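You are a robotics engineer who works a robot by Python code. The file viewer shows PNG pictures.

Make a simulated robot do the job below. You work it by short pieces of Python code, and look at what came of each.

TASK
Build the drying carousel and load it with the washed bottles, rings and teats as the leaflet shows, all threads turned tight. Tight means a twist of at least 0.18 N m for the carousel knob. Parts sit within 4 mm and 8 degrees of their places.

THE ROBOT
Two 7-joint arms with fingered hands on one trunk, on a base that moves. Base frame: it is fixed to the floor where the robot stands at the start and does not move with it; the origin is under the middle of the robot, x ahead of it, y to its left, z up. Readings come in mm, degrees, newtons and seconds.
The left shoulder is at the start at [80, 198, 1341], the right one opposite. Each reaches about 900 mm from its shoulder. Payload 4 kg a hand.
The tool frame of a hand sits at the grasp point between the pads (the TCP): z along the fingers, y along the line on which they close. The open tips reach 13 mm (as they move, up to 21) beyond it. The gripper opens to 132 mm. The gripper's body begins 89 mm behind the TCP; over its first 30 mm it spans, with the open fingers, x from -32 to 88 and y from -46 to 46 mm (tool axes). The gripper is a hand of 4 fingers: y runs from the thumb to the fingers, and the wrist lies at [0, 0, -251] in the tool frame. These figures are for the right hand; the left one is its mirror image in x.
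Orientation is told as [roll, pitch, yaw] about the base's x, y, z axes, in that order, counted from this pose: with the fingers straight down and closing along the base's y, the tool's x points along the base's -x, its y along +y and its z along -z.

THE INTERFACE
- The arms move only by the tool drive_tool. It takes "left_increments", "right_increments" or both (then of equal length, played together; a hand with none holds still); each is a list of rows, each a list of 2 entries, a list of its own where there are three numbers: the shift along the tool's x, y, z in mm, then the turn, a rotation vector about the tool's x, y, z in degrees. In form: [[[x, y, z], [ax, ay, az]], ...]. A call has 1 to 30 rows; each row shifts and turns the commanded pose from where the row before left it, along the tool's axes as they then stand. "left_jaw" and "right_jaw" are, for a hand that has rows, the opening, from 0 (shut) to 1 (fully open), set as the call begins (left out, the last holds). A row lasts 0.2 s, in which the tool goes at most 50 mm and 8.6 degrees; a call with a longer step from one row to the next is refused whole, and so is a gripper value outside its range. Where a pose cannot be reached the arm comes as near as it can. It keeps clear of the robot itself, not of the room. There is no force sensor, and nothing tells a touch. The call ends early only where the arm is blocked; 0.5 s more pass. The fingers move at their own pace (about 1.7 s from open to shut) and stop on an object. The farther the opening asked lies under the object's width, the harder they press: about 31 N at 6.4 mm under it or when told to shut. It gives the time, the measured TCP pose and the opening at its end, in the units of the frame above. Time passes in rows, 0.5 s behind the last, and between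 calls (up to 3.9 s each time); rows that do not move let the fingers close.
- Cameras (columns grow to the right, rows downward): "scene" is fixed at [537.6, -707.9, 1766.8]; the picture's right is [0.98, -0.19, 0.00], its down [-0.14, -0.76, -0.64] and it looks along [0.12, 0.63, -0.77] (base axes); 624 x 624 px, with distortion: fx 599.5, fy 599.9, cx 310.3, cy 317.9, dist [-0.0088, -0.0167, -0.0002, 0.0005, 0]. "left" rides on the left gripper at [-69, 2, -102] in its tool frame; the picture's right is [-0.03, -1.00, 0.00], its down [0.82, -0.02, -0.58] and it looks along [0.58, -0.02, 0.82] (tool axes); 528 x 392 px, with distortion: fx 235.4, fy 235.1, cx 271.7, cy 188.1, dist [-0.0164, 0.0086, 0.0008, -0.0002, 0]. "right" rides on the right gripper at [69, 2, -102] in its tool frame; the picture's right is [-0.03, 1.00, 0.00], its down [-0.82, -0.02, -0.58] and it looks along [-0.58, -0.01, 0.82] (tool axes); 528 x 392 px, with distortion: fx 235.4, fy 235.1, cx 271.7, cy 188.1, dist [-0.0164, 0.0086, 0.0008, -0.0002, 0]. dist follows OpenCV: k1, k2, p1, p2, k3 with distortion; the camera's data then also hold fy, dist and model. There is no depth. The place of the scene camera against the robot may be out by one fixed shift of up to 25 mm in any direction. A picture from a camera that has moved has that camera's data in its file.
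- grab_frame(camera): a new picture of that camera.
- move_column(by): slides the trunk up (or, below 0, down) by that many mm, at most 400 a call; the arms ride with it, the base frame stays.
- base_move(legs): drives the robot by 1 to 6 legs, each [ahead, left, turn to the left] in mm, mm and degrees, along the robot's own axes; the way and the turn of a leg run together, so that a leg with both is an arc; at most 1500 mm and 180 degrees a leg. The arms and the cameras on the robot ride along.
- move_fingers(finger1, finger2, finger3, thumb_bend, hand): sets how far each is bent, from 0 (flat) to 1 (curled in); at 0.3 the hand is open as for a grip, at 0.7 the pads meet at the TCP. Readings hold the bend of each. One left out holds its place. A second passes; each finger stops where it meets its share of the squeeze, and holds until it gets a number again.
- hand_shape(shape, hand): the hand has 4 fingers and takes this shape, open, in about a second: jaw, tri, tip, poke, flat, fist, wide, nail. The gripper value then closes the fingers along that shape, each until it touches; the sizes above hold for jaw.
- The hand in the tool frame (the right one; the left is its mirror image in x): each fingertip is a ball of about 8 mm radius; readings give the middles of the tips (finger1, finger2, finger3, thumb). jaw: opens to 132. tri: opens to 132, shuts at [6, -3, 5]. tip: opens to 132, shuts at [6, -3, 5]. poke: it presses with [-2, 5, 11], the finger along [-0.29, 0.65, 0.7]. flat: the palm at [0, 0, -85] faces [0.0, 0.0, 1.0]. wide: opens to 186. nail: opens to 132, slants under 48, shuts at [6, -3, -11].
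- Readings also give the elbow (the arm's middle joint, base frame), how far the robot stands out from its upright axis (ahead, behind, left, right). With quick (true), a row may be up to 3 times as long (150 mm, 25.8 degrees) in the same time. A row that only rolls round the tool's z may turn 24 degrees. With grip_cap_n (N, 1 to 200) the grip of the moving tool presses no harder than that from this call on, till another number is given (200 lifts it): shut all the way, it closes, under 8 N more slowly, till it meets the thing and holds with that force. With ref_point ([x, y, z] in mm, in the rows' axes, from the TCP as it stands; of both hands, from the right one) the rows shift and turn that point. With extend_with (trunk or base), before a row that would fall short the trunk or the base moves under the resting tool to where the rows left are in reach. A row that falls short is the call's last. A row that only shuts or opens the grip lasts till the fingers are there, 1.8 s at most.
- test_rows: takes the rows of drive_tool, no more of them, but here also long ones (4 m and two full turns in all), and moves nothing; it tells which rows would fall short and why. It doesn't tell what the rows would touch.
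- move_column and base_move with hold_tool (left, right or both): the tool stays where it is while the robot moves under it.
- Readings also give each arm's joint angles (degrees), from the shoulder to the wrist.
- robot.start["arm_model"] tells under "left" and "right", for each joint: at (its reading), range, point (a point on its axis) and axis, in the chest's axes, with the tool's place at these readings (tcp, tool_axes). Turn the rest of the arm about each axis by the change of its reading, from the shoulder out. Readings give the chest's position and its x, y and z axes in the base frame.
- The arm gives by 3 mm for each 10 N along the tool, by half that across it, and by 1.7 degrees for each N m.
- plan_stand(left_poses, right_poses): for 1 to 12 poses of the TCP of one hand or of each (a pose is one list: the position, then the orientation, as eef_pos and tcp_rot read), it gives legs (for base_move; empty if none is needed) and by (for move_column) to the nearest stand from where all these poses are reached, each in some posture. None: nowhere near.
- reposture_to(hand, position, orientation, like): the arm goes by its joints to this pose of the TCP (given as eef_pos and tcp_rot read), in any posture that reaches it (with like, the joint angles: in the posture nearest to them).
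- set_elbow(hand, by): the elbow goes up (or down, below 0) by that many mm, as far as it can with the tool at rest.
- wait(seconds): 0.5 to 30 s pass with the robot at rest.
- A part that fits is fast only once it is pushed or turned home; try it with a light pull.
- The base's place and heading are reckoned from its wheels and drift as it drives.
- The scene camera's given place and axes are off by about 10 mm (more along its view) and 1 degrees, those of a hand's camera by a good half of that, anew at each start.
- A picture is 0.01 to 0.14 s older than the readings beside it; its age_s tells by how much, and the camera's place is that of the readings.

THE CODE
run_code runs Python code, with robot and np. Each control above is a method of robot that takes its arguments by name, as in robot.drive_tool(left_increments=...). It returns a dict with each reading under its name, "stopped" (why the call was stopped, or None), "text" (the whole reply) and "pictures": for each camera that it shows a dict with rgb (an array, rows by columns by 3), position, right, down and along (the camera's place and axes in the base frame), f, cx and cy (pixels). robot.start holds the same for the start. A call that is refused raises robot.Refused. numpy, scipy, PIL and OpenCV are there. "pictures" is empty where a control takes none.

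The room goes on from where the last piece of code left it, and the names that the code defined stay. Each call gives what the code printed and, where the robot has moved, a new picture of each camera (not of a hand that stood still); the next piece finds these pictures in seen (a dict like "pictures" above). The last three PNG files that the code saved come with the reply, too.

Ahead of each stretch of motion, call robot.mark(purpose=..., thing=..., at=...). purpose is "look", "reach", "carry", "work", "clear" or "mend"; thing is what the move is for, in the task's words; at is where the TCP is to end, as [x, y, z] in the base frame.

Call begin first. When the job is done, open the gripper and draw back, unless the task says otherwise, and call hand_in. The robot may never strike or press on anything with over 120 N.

Request:
begin()

```text
The code runs in /workdir/runs/start0.
time: 0.0
left_eef_pos: [211.7, 458.5, 985.8]
left_tcp_rot: [-0.1, 0.1, 0.0]
left_grip_width: 132.0
left_shape: jaw
left_bend: [0.3, 0.3, 0.3, 0.3]
left_fingertips: [[-18.2, 73.8, 4.1], [18.0, 74.1, 5.5], [17.8, -73.7, 4.9], [-18.0, -73.9, 5.7]]
left_joint angles: [63.2, -50.5, 89.8, 78.8, 105.8, 163.9, 132.6]
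left_elbow: [82.7, 202.9, 1128.3]
right_eef_pos: [389.1, 5.2, 986.3]
right_tcp_rot: [0.0, -0.1, 0.1]
right_grip_width: 131.7
right_shape: jaw
right_bend: [0.3, 0.3, 0.3, 0.3]
right_fingertips: [[18.0, 73.8, 5.2], [-18.2, 74.0, 3.6], [-17.5, -74.7, 5.4], [18.0, -74.3, 5.1]]
right_joint angles: [-33.2, -27.5, 83.3, 62.3, 105.8, 163.9, 49.0]
right_elbow: [151.1, -152.1, 1129.2]
trunk travel left (down, up): [-750.0, 90.0]
robot x, y, heading: [-1.0, 2.3, -0.0]
stands out: [449.0, 275.0, 541.0, 319.0]
chest position: [1.7, 0.9, 1340.6]
chest axes: [[1.0, 0.0, -0.001], [0.0, 1.0, -0.0008], [0.001, 0.0008, 1.0]]
at 0 s; pictures: scene, right, left
```

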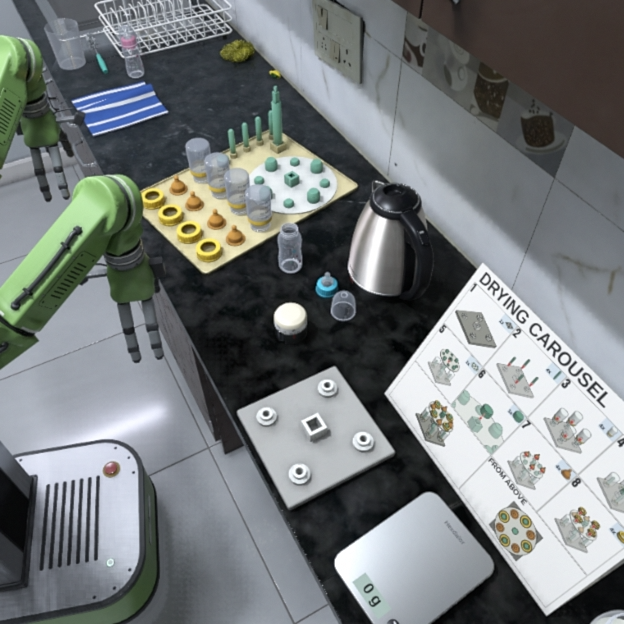

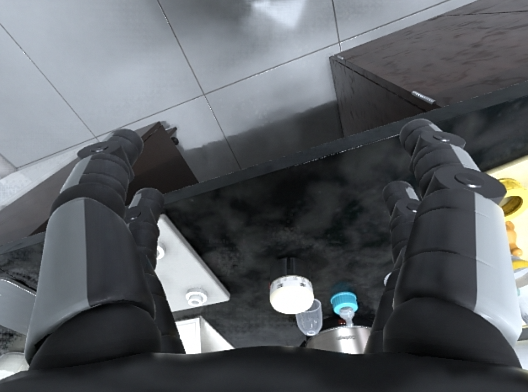

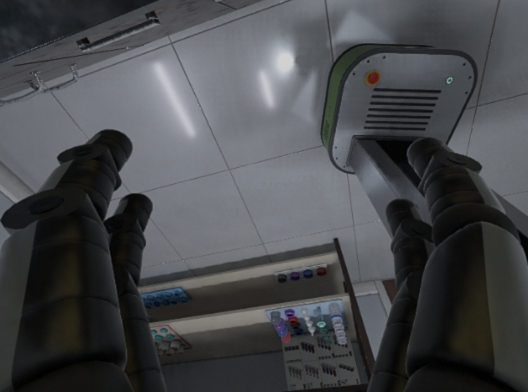

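```python
import cv2, numpy as np, json
from PIL import Image
print(robot.start.keys())
for k,v in robot.start['pictures'].items():
    print(k,{a:(b if a!='rgb' else b.shape) for a,b in v.items()})
print(robot.start['arm_model'])
im=robot.start['pictures']['scene']['rgb']
def crop(im,x0,y0,x1,y1,s,fn):
    c=im[y0:y1,x0:x1]
    c=cv2.resize(c,None,fx=s,fy=s,interpolation=cv2.INTER_CUBIC)
    Image.fromarray(c).save(fn)
crop(im,380,255,624,624,4,'leaf.png')
crop(im,125,70,375,290,5,'kit.png')
crop(im,220,180,450,520,4,'base.png')
```

```text
dict_keys(['stopped', 'text', 'time', 'left_eef_pos', 'left_tcp_rot', 'left_grip_width', 'left_shape', 'left_bend', 'left_fingertips', 'left_joint angles', 'left_elbow', 'right_eef_pos', 'right_tcp_rot', 'right_grip_width', 'right_shape', 'right_bend', 'right_fingertips', 'right_joint angles', 'right_elbow', 'trunk travel left (down, up)', 'robot x, y, heading', 'stands out', 'chest position', 'chest axes', 'pictures', 'arm_model'])
scene {'position': array([ 537.6, -707.9, 1766.8]), 'right': array([ 0.9826, -0.1856,  0.    ]), 'down': array([-0.1427, -0.7552, -0.6397]), 'along': array([ 0.1188,  0.6286, -0.7686]), 'f': 599.5, 'cx': 310.3, 'cy': 317.9, 'fy': 599.9, 'dist': array([-0.0088, -0.0167, -0.0002,  0.0005,  0.    ]), 'model': 'radial', 'age_s': 0.018, 'rgb': (624, 624, 3)}
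right {'position': array([ 319.7,    5.7, 1088.2]), 'right': array([ 2.700e-02,  9.997e-01, -8.000e-04]), 'down': array([ 0.8162, -0.0216,  0.5774]), 'along': array([ 0.5772, -0.0162, -0.8164]), 'f': 235.4, 'cx': 271.7, 'cy': 188.1, 'fy': 235.1, 'dist': array([-0.0164,  0.0086,  0.0008, -0.0002,  0.    ]), 'model': 'radial', 'age_s': 0.045, 'rgb': (392, 528, 3)}
left {'position': array([ 280.9,  460.1, 1088.1]), 'right': array([ 0.0243, -0.9997,  0.0017]), 'down': array([-0.8158, -0.0189,  0.5781]), 'along': array([-0.5778, -0.0154, -0.816 ]), 'f': 235.4, 'cx': 271.7, 'cy': 188.1, 'fy': 235.1, 'dist': array([-0.0164,  0.0086,  0.0008, -0.0002,  0.    ]), 'model': 'radial', 'age_s': 0.046, 'rgb': (392, 528, 3)}
{'left': {'at': [63.24, -50.52, 89.76, 78.81, 105.82, 163.86, 132.58], 'range': [[-107.0, 107.0], [-66.0, 124.0], [-26.0, 95.0], [2.0, 147.0], [-164.0, 164.0], [-164.0, 164.0], [-172.0, 172.0]], 'point': [[78.6, 196.4, 100.4], [78.7, 196.5, 0.4], [20.5, 80.8, -106.6], [81.0, 200.7, -213.7], [127.4, 292.7, -199.5], [209.7, 456.2, -101.7], [209.8, 456.2, -171.7]], 'axis': [[-0.001, -0.0008, 1.0], [0.8929, -0.4503, 0.0005], [0.8929, -0.4503, 0.0005], [0.8929, -0.4503, 0.0005], [-0.397, -0.7876, -0.4712], [-0.5865, -0.638, 0.499], [-0.001, -0.0009, 1.0]], 'slides': [False, False, False, False, False, False, False], 'tcp': [210.0, 456.4, -353.0], 'tool_axes': [[-1.0, 0.0, -0.001], [0.0, 1.0, 0.0009], [0.001, 0.0009, -1.0]]}, 'right': {'at': [-33.2, -27.54, 83.26, 62.35, 105.83, 163.87, 49.03], 'range': [[-107.0, 107.0], [-66.0, 124.0], [-26.0, 95.0], [2.0, 147.0], [-164.0, 164.0], [-164.0, 164.0], [-172.0, 172.0]], 'point': [[78.6, -198.6, 100.1], [78.7, -198.6, 0.1], [13.9, -241.0, -148.9], [147.0, -153.8, -213.6], [233.3, -97.4, -199.3], [386.4, 2.8, -101.5], [386.5,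 2.9, -171.5]], 'axis': [[0.001, 0.0008, -1.0], [0.5476, -0.8368, -0.0001], [0.5476, -0.8368, -0.0001], [0.5476, -0.8368, -0.0001], [0.7379, 0.4828, 0.4716], [0.5684, 0.6544, -0.4987], [0.0012, 0.0012, -1.0]], 'slides': [False, False, False, False, False, False, False], 'tcp': [386.7, 3.1, -352.8], 'tool_axes': [[-1.0, 0.0001, -0.0012], [0.0001, 1.0, 0.0012], [0.0012, 0.0012, -1.0]]}}
at 0 s; pictures: leaf.png, kit.png, base.png
```

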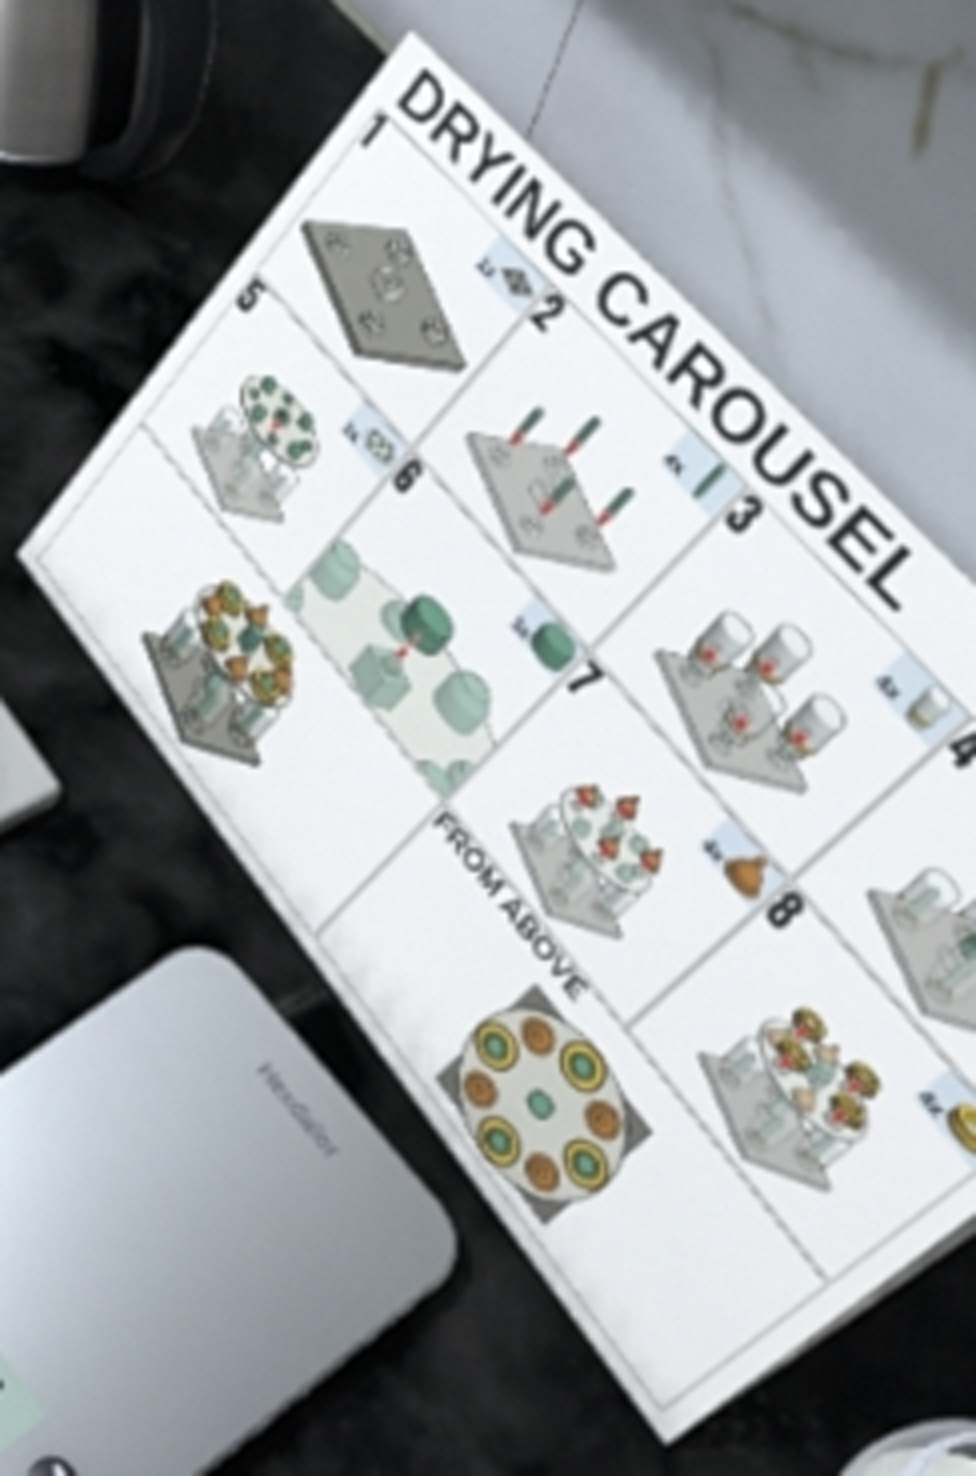

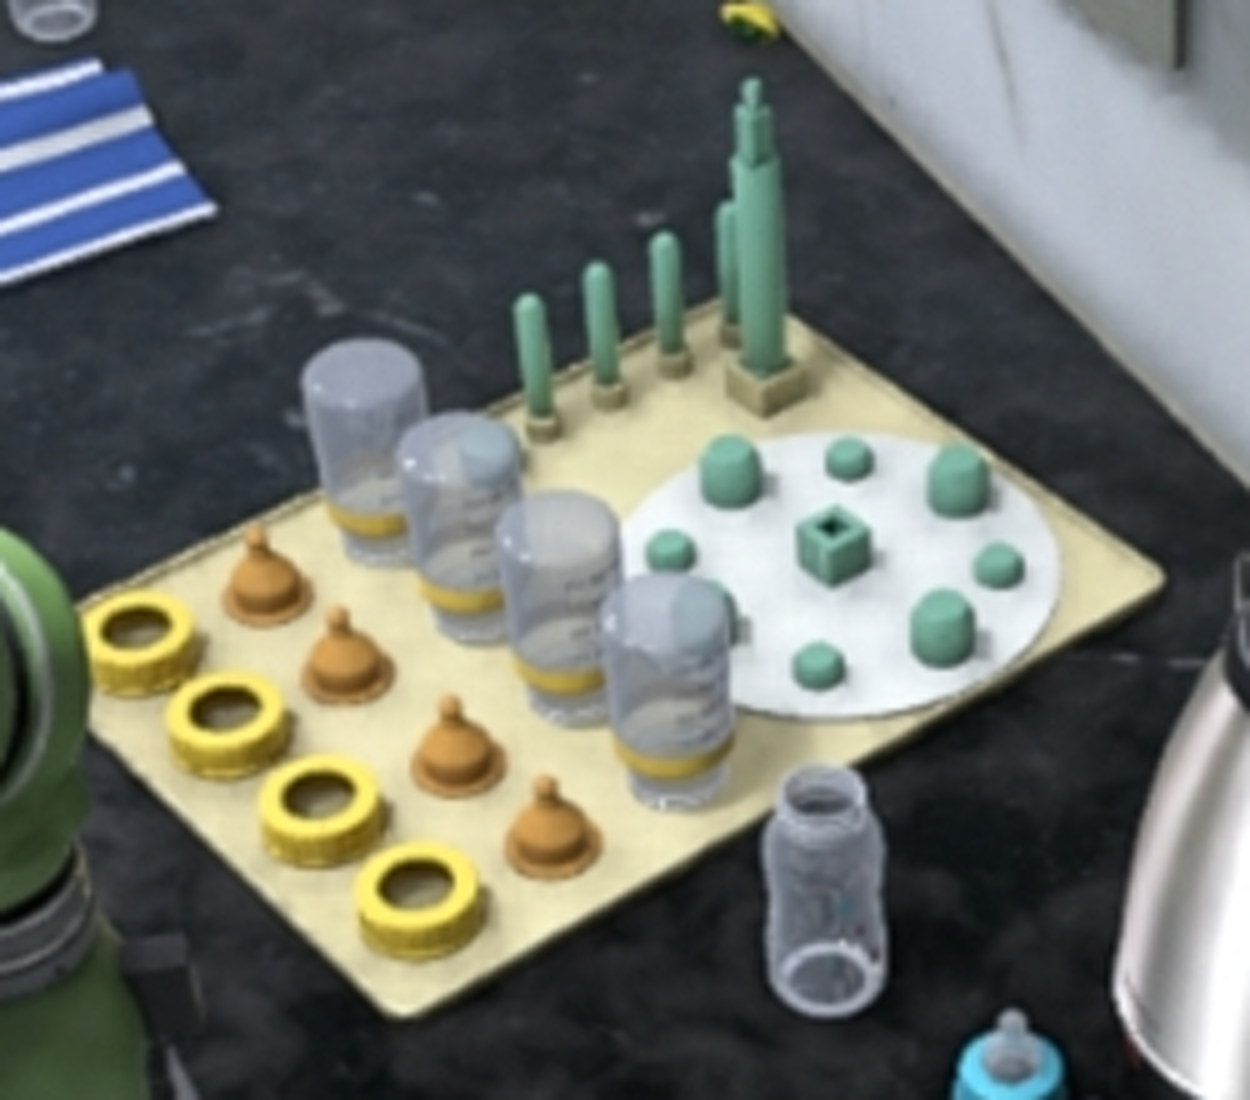

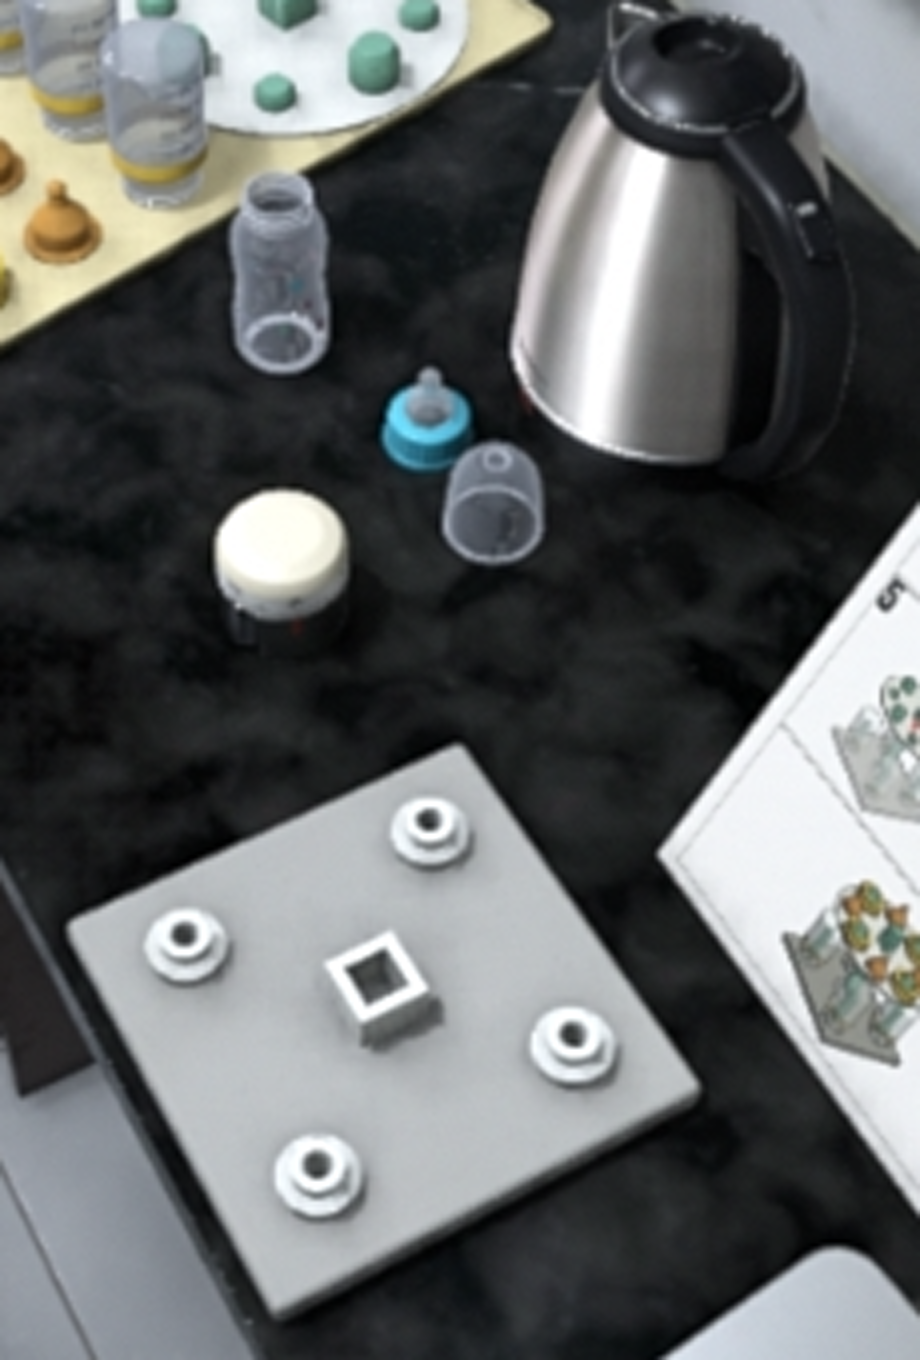

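```python
import time
def grab(cam):
    r=robot.grab_frame(camera=cam)
    return r['pictures'][cam]
t=time.time()
fr=[grab('scene') for i in range(12)]
print(time.time()-t)
S0=dict(fr[0]); S0['rgb']=np.mean([f['rgb'].astype(float) for f in fr],0).round().astype(np.uint8)
print(np.std([f['rgb'].astype(float) for f in fr],0).mean())
src=np.float32([[483,262],[385,393],[547,615],[700,470]])
# leaflet corners: TL, BL, BR; use grid for TR
def p4(x,y): return (380+x/4,255+y/4)
src=np.float32([p4(381,110),p4(40,555),p4(667,1410),p4(738,485)])
# TL of grid, BL of grid, BR of grid, top at half width
dst=np.float32([[50,150],[50,1050],[1450,1050],[750,150]])
H=cv2.getPerspectiveTransform(src,dst)
w=cv2.warpPerspective(S0['rgb'],H,(1500,1100),flags=cv2.INTER_LANCZOS4)
Image.fromarray(w).save('leaf.png')
crop(S0['rgb'],180,120,300,245,9,'kit.png')
crop(S0['rgb'],215,75,345,220,8,'kit2.png')
```

```text
9.118813276290894
0.7384775470284384
at 0 s; pictures: leaf.png, kit.png, kit2.png
```

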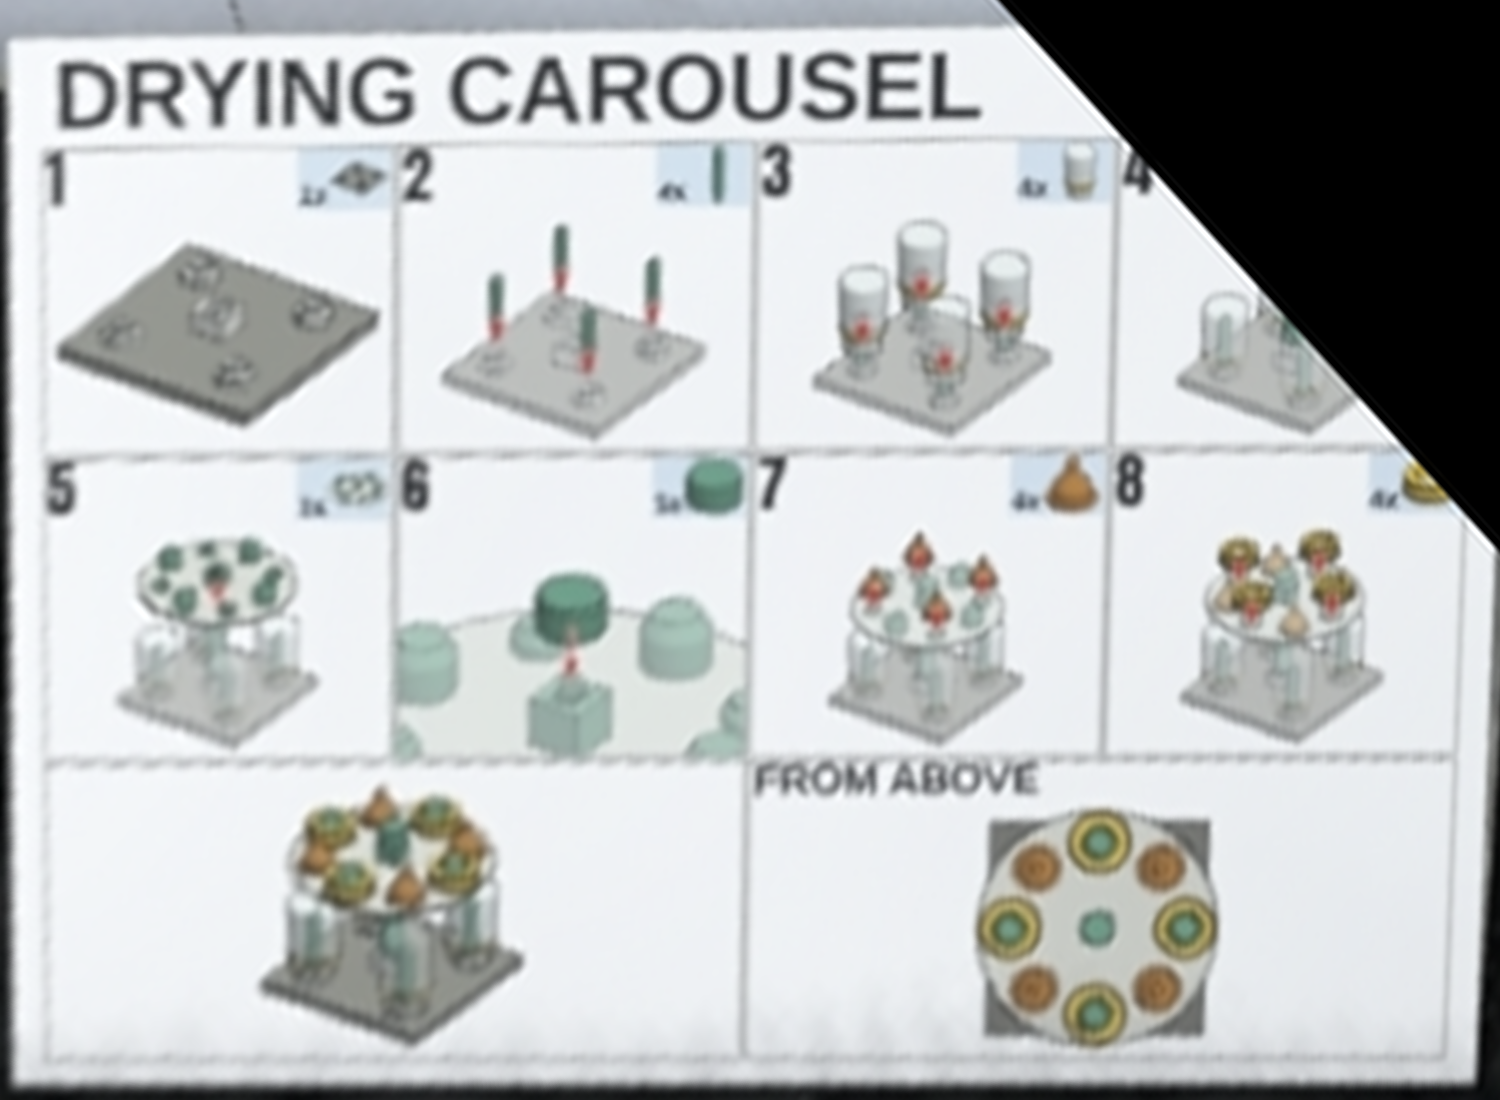

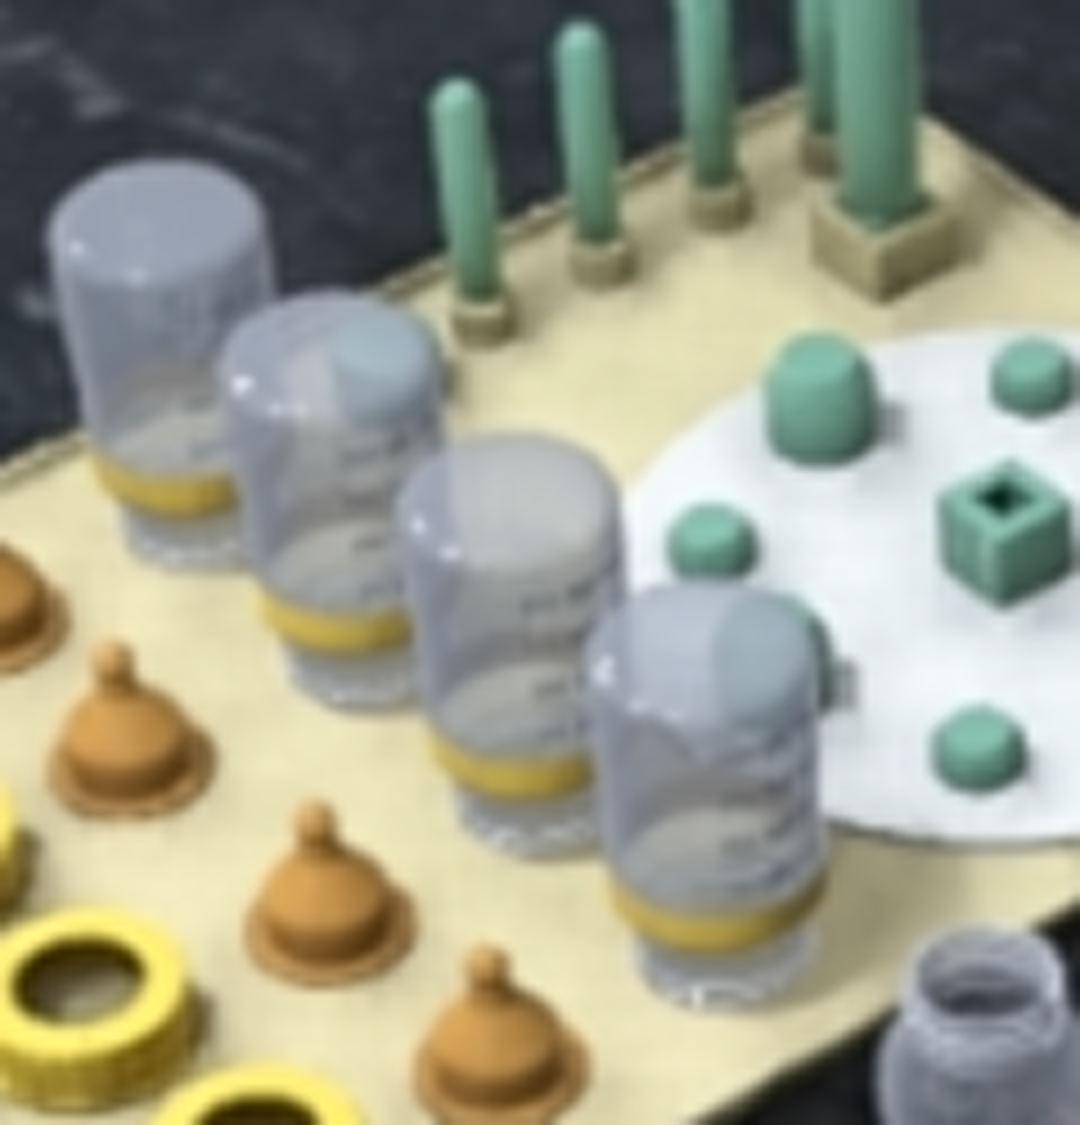

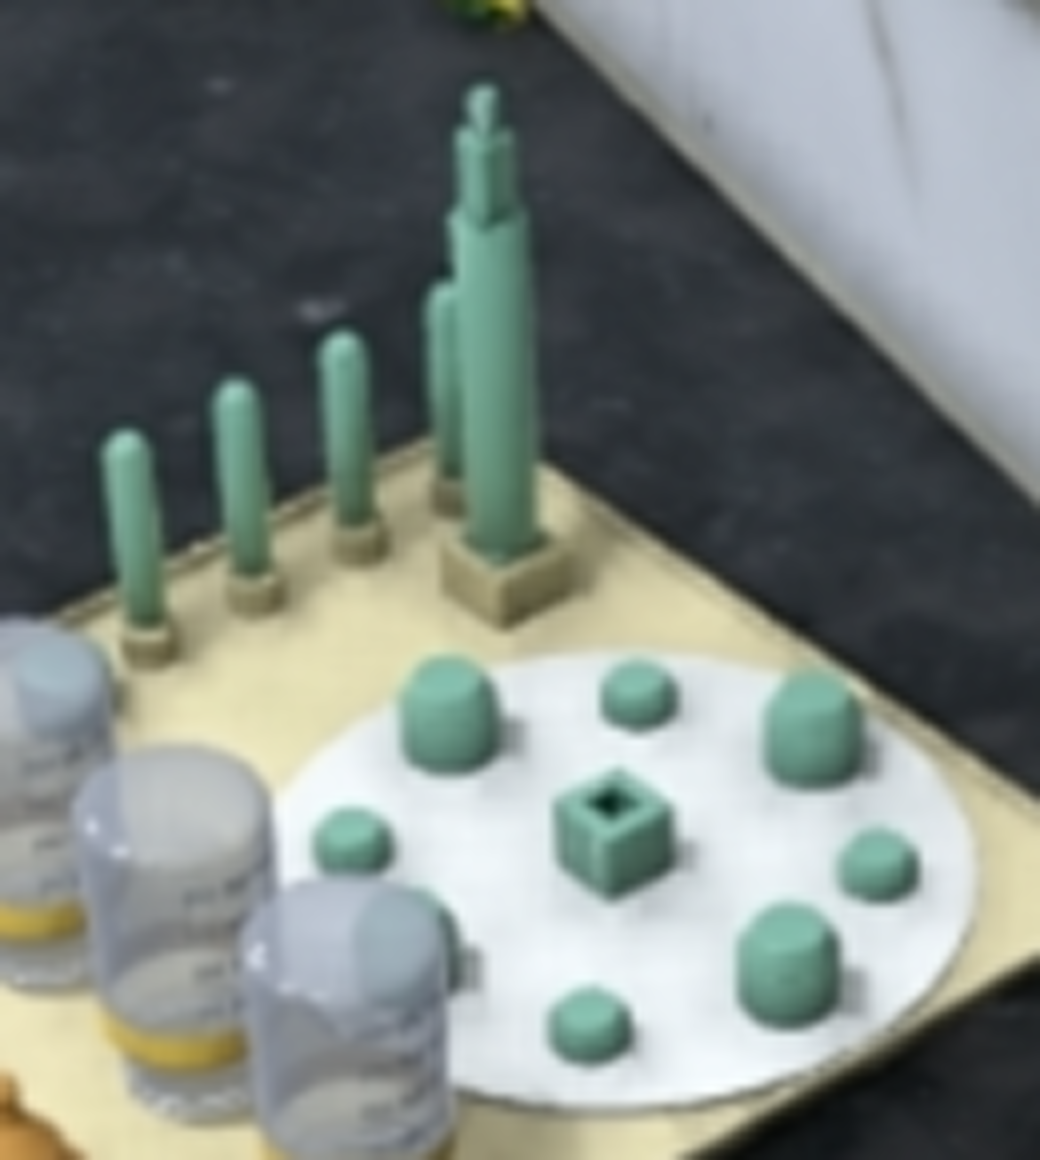

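```python
from scipy.spatial.transform import Rotation as Rot
from scipy.optimize import least_squares
np.set_printoptions(precision=1,suppress=True,linewidth=160)
def camR(c):
    M=np.array([c['right'],c['down'],c['along']],float).T
    u,s,vt=np.linalg.svd(M); return u@vt
def Kof(c): return np.array([[c['f'],0,c['cx']],[0,c['fy'],c['cy']],[0,0,1.]])
def ray(c,uv):
    p=cv2.undistortPoints(np.array(uv,float).reshape(-1,1,2),Kof(c),np.array(c['dist'],float)).reshape(-1,2)
    d=np.c_[p,np.ones(len(p))]@camR(c).T
    d/=np.linalg.norm(d,axis=1,keepdims=True)
    return d[0] if np.ndim(uv)==1 else d
def proj(c,P):
    P=np.array(P,float); Q=(P.reshape(-1,3)-c['position'])@camR(c)
    x=Q[:,0]/Q[:,2]; y=Q[:,1]/Q[:,2]; k1,k2,p1,p2,k3=c['dist']; r2=x*x+y*y
    f=1+k1*r2+k2*r2*r2+k3*r2**3
    xd=x*f+2*p1*x*y+p2*(r2+2*x*x); yd=y*f+p1*(r2+2*y*y)+2*p2*x*y
    o=np.c_[c['f']*xd+c['cx'],c['fy']*yd+c['cy']]
    return o[0] if P.ndim==1 else o
def onz(c,uv,z):
    d=ray(c,uv); p=np.array(c['position'],float)
    if d.ndim==1: return p+d*(z-p[2])/d[2]
    return p+d*((z-p[2])/d[:,2:3])
def tri(obs):
    A=np.zeros((3,3));b=np.zeros(3)
    for c,uv in obs:
        d=ray(c,uv);M=np.eye(3)-np.outer(d,d);A+=M;b+=M@c['position']
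    P=np.linalg.solve(A,b)
    return P,[np.round(proj(c,P)-uv,1) for c,uv in obs]
def avg(cam,n=4):
    fr=[grab(cam) for i in range(n)]
    c=dict(fr[0]); c['rgb']=np.mean([f['rgb'].astype(float) for f in fr],0).round().astype(np.uint8); return c
def zoom(c,x0,y0,x1,y1,s,fn,pts=None,lines=None,grid=10,gamma=1.0):
    im=c['rgb'] if isinstance(c,dict) else c
    x0=int(max(0,x0));y0=int(max(0,y0));x1=int(min(im.shape[1],x1));y1=int(min(im.shape[0],y1))
    cr=im[y0:y1,x0:x1]
    if gamma!=1: cr=(255*(cr/255.)**gamma).astype(np.uint8)
    o=np.ascontiguousarray(cv2.resize(cr,None,fx=s,fy=s,interpolation=cv2.INTER_CUBIC))
    T=lambda p:((p[0]-x0+.5)*s-.5,(p[1]-y0+.5)*s-.5)
    if grid:
        for x in range(-(-x0//grid)*grid,x1,grid):
            X=int(round(T((x,0))[0])); cv2.line(o,(X,0),(X,8),(255,0,0),1); cv2.putText(o,str(x),(X-12,20),0,.38,(255,0,0),1)
        for y in range(-(-y0//grid)*grid,y1,grid):
            Y=int(round(T((0,y))[1])); cv2.line(o,(0,Y),(8,Y),(255,0,0),1); cv2.putText(o,str(y),(10,Y+4),0,.38,(255,0,0),1)
    if pts is not None:
        for p in pts:
            X,Y=T(p); cv2.drawMarker(o,(int(round(X)),int(round(Y))),(255,0,255),cv2.MARKER_CROSS,9,1)
    if lines is not None:
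        for L in lines:
            q=np.array([T(p) for p in L]); 
            if np.abs(q).max()<1e5: cv2.polylines(o,[np.round(q*16).astype(np.int32)],False,(255,0,0),1,cv2.LINE_AA,4)
    if fn: Image.fromarray(o).save(fn)
    return o
R0=avg('right',4)
zoom(R0,130,200,400,370,5,'a.png')
zoom(S0,225,260,405,520,5,'b.png')
```

```text
at 0 s; pictures: a.png, b.png
```

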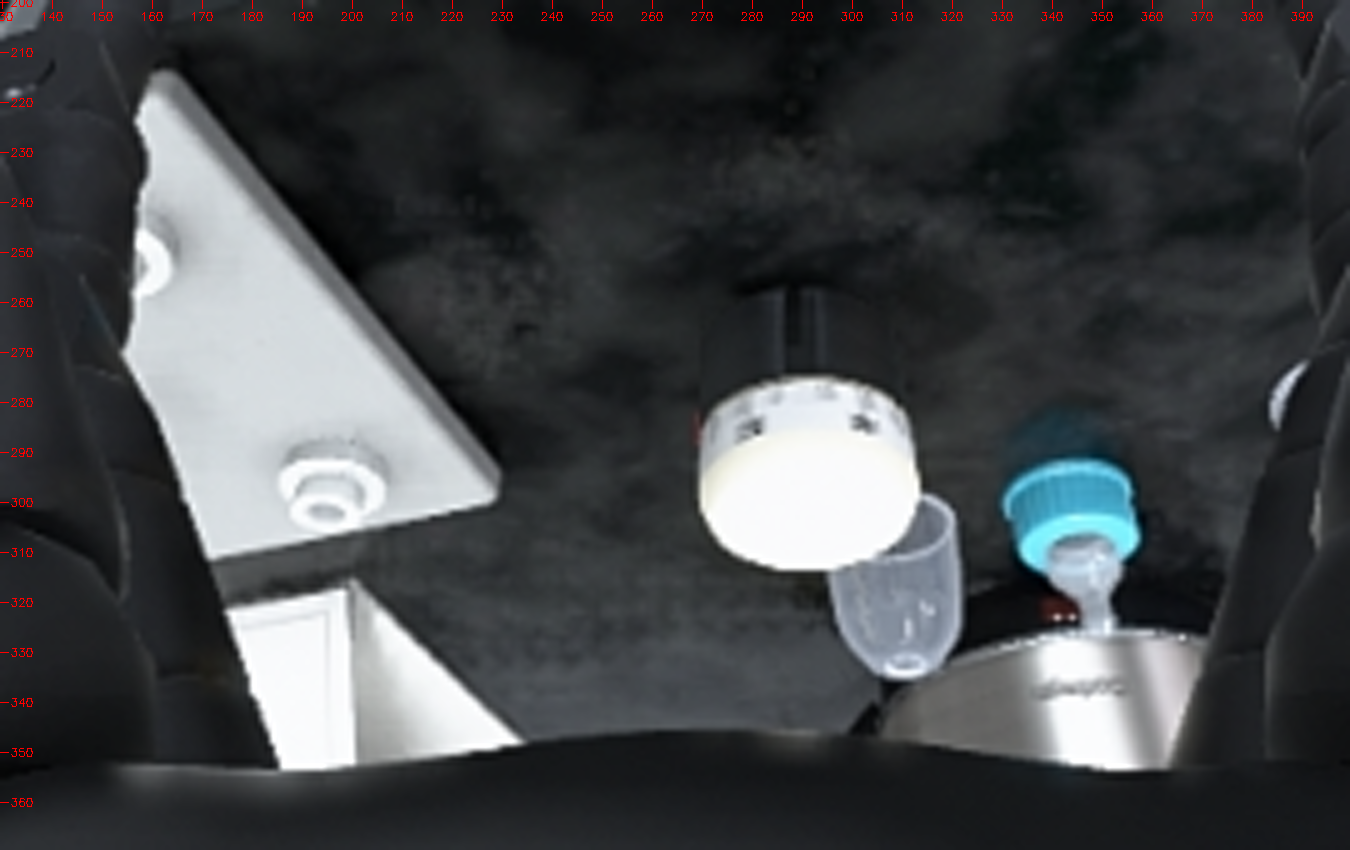

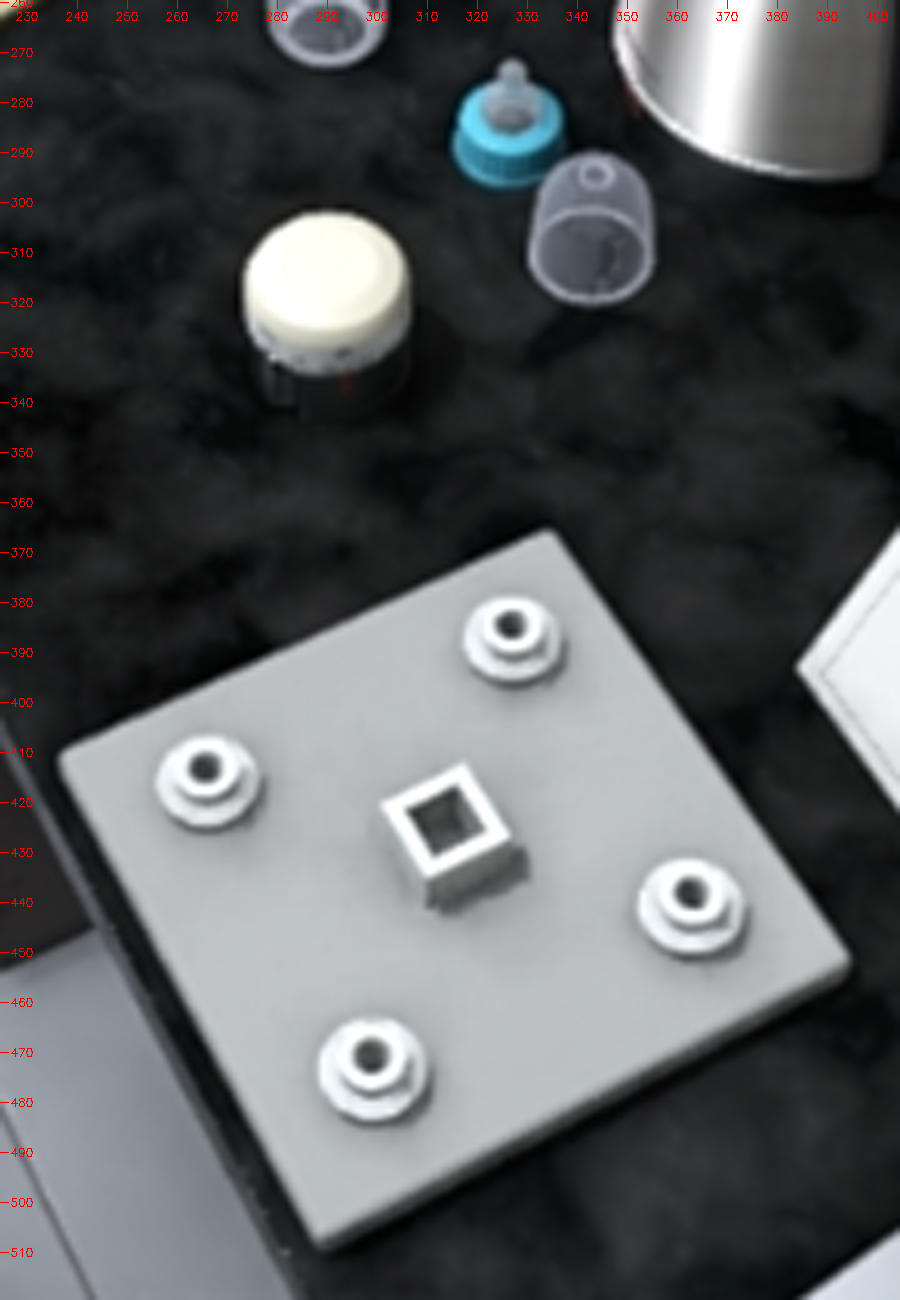

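```python
pairs={'cornerFL':((334.6,365.2),(229.5,299.5)),'cornerNL':((236,411),(161,214.5)),'sock':((326.7,384.6),(195,302)),'cap':((343.6,294.4),(310.3,332)),'jar':((290,314),(291.5,301)),'leaf':((384,393),(199.5,317))}
for k,(a,b) in pairs.items():
    print(k,*tri([(S0,np.array(a)),(R0,np.array(b))]))
def plan(c,z,xr,yr,s,fn):
    # picture: up = +x, left = +y
    xs=np.arange(xr[1],xr[0],-1/s); ys=np.arange(yr[1],yr[0],-1/s)
    X,Y=np.meshgrid(xs,ys,indexing='ij')
    uv=proj(c,np.c_[X.ravel(),Y.ravel(),np.full(X.size,z)]).reshape(*X.shape,2).astype(np.float32)
    o=cv2.remap(c['rgb'],uv[...,0],uv[...,1],cv2.INTER_CUBIC)
    for x in range(-(-xr[0]//100)*100,xr[1],100):
        r=int((xr[1]-x)*s); cv2.line(o,(0,r),(o.shape[1],r),(255,0,0),1); cv2.putText(o,str(x),(2,r-2),0,.45,(255,0,0),1)
    for y in range(-(-yr[0]//100)*100,yr[1],100):
        r=int((yr[1]-y)*s); cv2.line(o,(r,0),(r,o.shape[0]),(255,0,0),1); cv2.putText(o,str(y),(r+2,14),0,.45,(255,0,0),1)
    Image.fromarray(o).save(fn)
plan(S0,850,(250,1100),(-550,850),1,'plan.png')
```

```text
cornerFL [703.7 -82.4 865.5] [array([ 1.2, -3.7]), array([-2.8, -3.2])]
cornerNL [ 514.9 -145.5  859.1] [array([ 1.9, -2.1]), array([-2.4, -2.9])]
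sock [ 678.8 -132.4  882.8] [array([ 1.7, -3.9]), array([-3. , -3.6])]
cap [748.3  54.9 900.7] [array([ 0.2, -3.2]), array([-2.9, -2.9])]
jar [637.3  20.  907. ] [array([ 0.6, -3.5]), array([-3.5, -3.6])]
leaf [ 779.9 -152.4  857. ] [array([ 1.4, -3.9]), array([-2.5, -3. ])]
at 0 s; pictures: plan.png
```

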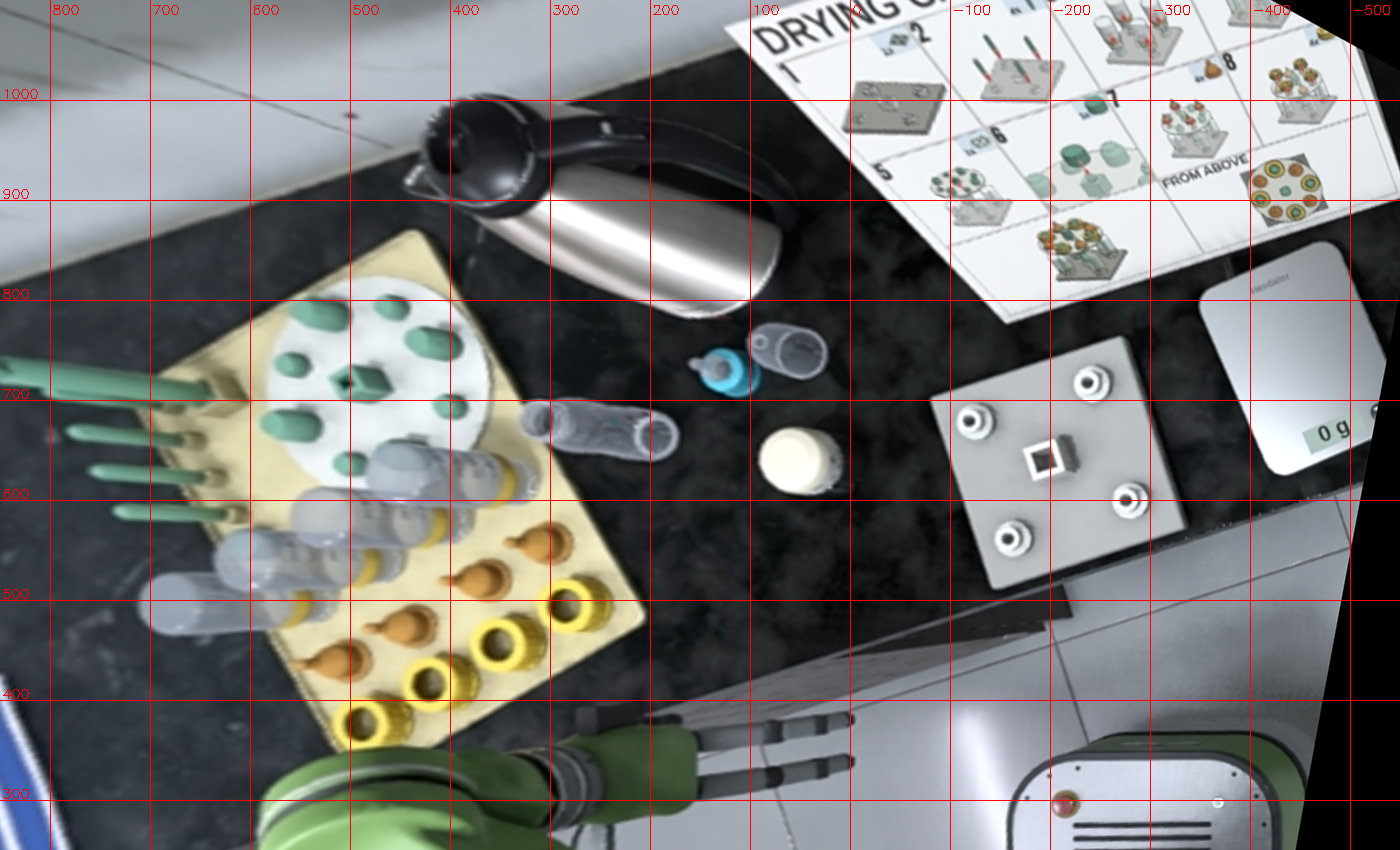

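```python
L0=avg('left',3)
zoom(R0,0,0,528,392,2.6,'a.png',grid=20,gamma=0.6)
zoom(S0,0,150,340,624,2.8,'b.png',grid=20,gamma=0.6)
zoom(L0,0,0,528,392,2.6,'c.png',grid=20,gamma=0.6)
AM=robot.start['arm_model']
def fk(hand,q,full=False):
    m=AM[hand]; R=np.eye(3); t=np.zeros(3); pts=[];axs=[]
    for i in range(7):
        a=np.array(m['axis'][i]);a=a/np.linalg.norm(a); p=np.array(m['point'][i])
        pts.append(R@p+t); axs.append(R@a)
        th=np.radians(q[i]-m['at'][i]); K=np.array([[0,-a[2],a[1]],[a[2],0,-a[0]],[-a[1],a[0],0]])
        Ri=np.eye(3)+np.sin(th)*K+(1-np.cos(th))*K@K
        t=R@(p-Ri@p)+t; R=R@Ri
    P=R@np.array(m['tcp'])+t; Rt=R@np.array(m['tool_axes']).T
    return (P,Rt,np.array(pts),np.array(axs)) if full else (P,Rt)
for h in AM:
    P,Rt,pts,axs=fk(h,AM[h]['at'],True); print(h,np.linalg.norm(np.diff(pts,axis=0),axis=1))
    for q in ([0,0,0,2,0,0,0],[0,60,0,2,0,0,0],[0,90,0,2,105.8,163.9,0]):
        P,Rt,pts,axs=fk(h,q,True); print(q,P,Rt[:,2],'\n',pts)
```

```text
left [100.  168.  171.8 104.  207.5  70. ]
[0, 0, 0, 2, 0, 0, 0] [  99.3  197.  -892.8] [ 0.  0. -1.] 
 [[  78.6  196.4  100.4]
 [  78.7  196.5    0.4]
 [  78.9  196.5 -167.6]
 [ 115.2  196.7 -335.5]
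 [  82.7  196.8 -434.3]
 [  90.2  196.9 -641.7]
 [  92.8  196.9 -711.7]]
[0, 60, 0, 2, 0, 0, 0] [ 862.6  196.6 -428.4] [ 0.9  0.  -0.5] 
 [[  78.6  196.4  100.4]
 [  78.7  196.5    0.4]
 [ 224.3  196.5  -83.4]
 [ 387.8  196.5 -136. ]
 [ 457.2  196.6 -213.5]
 [ 640.5  196.6 -310.7]
 [ 702.4  196.6 -343.5]]
[0, 90, 0, 2, 105.8, 163.9, 0] [ 610.6  196.5 -214.1] [-0.4  0.  -0.9] 
 [[ 78.6 196.4 100.4]
 [ 78.7 196.5   0.4]
 [246.7 196.4   0.6]
 [414.6 196.4  36.9]
 [513.4 196.4   4.3]
 [720.8 196.5  11.8]
 [690.1 196.5 -51.1]]
right [100.  167.9 171.8 104.1 207.5  70. ]
[0, 0, 0, 2, 0, 0, 0] [  98.9 -198.  -893.1] [ 0.  0. -1.] 
 [[  78.6 -198.6  100.1]
 [  78.7 -198.6    0.1]
 [  78.8 -198.5 -167.8]
 [ 115.  -198.3 -335.8]
 [  82.5 -198.2 -434.6]
 [  89.9 -198.1 -642. ]
 [  92.4 -198.1 -711.9]]
[0, 60, 0, 2, 0, 0, 0] [ 862.3 -198.3 -429. ] [ 0.9  0.  -0.5] 
 [[  78.6 -198.6  100.1]
 [  78.7 -198.6    0.1]
 [ 224.2 -198.5  -83.7]
 [ 387.7 -198.4 -136.4]
 [ 457.1 -198.4 -214. ]
 [ 640.3 -198.4 -311.2]
 [ 702.2 -198.4 -344. ]]
[0, 90, 0, 2, 105.8, 163.9, 0] [ 610.6 -198.4 -214.6] [-0.4  0.  -0.9] 
 [[  78.6 -198.6  100.1]
 [  78.7 -198.6    0.1]
 [ 246.6 -198.6    0.3]
 [ 414.5 -198.5   36.4]
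 [ 513.4 -198.6    3.9]
 [ 720.7 -198.6   11.3]
 [ 690.1 -198.5  -51.6]]
at 0 s; pictures: a.png, b.png, c.png
```

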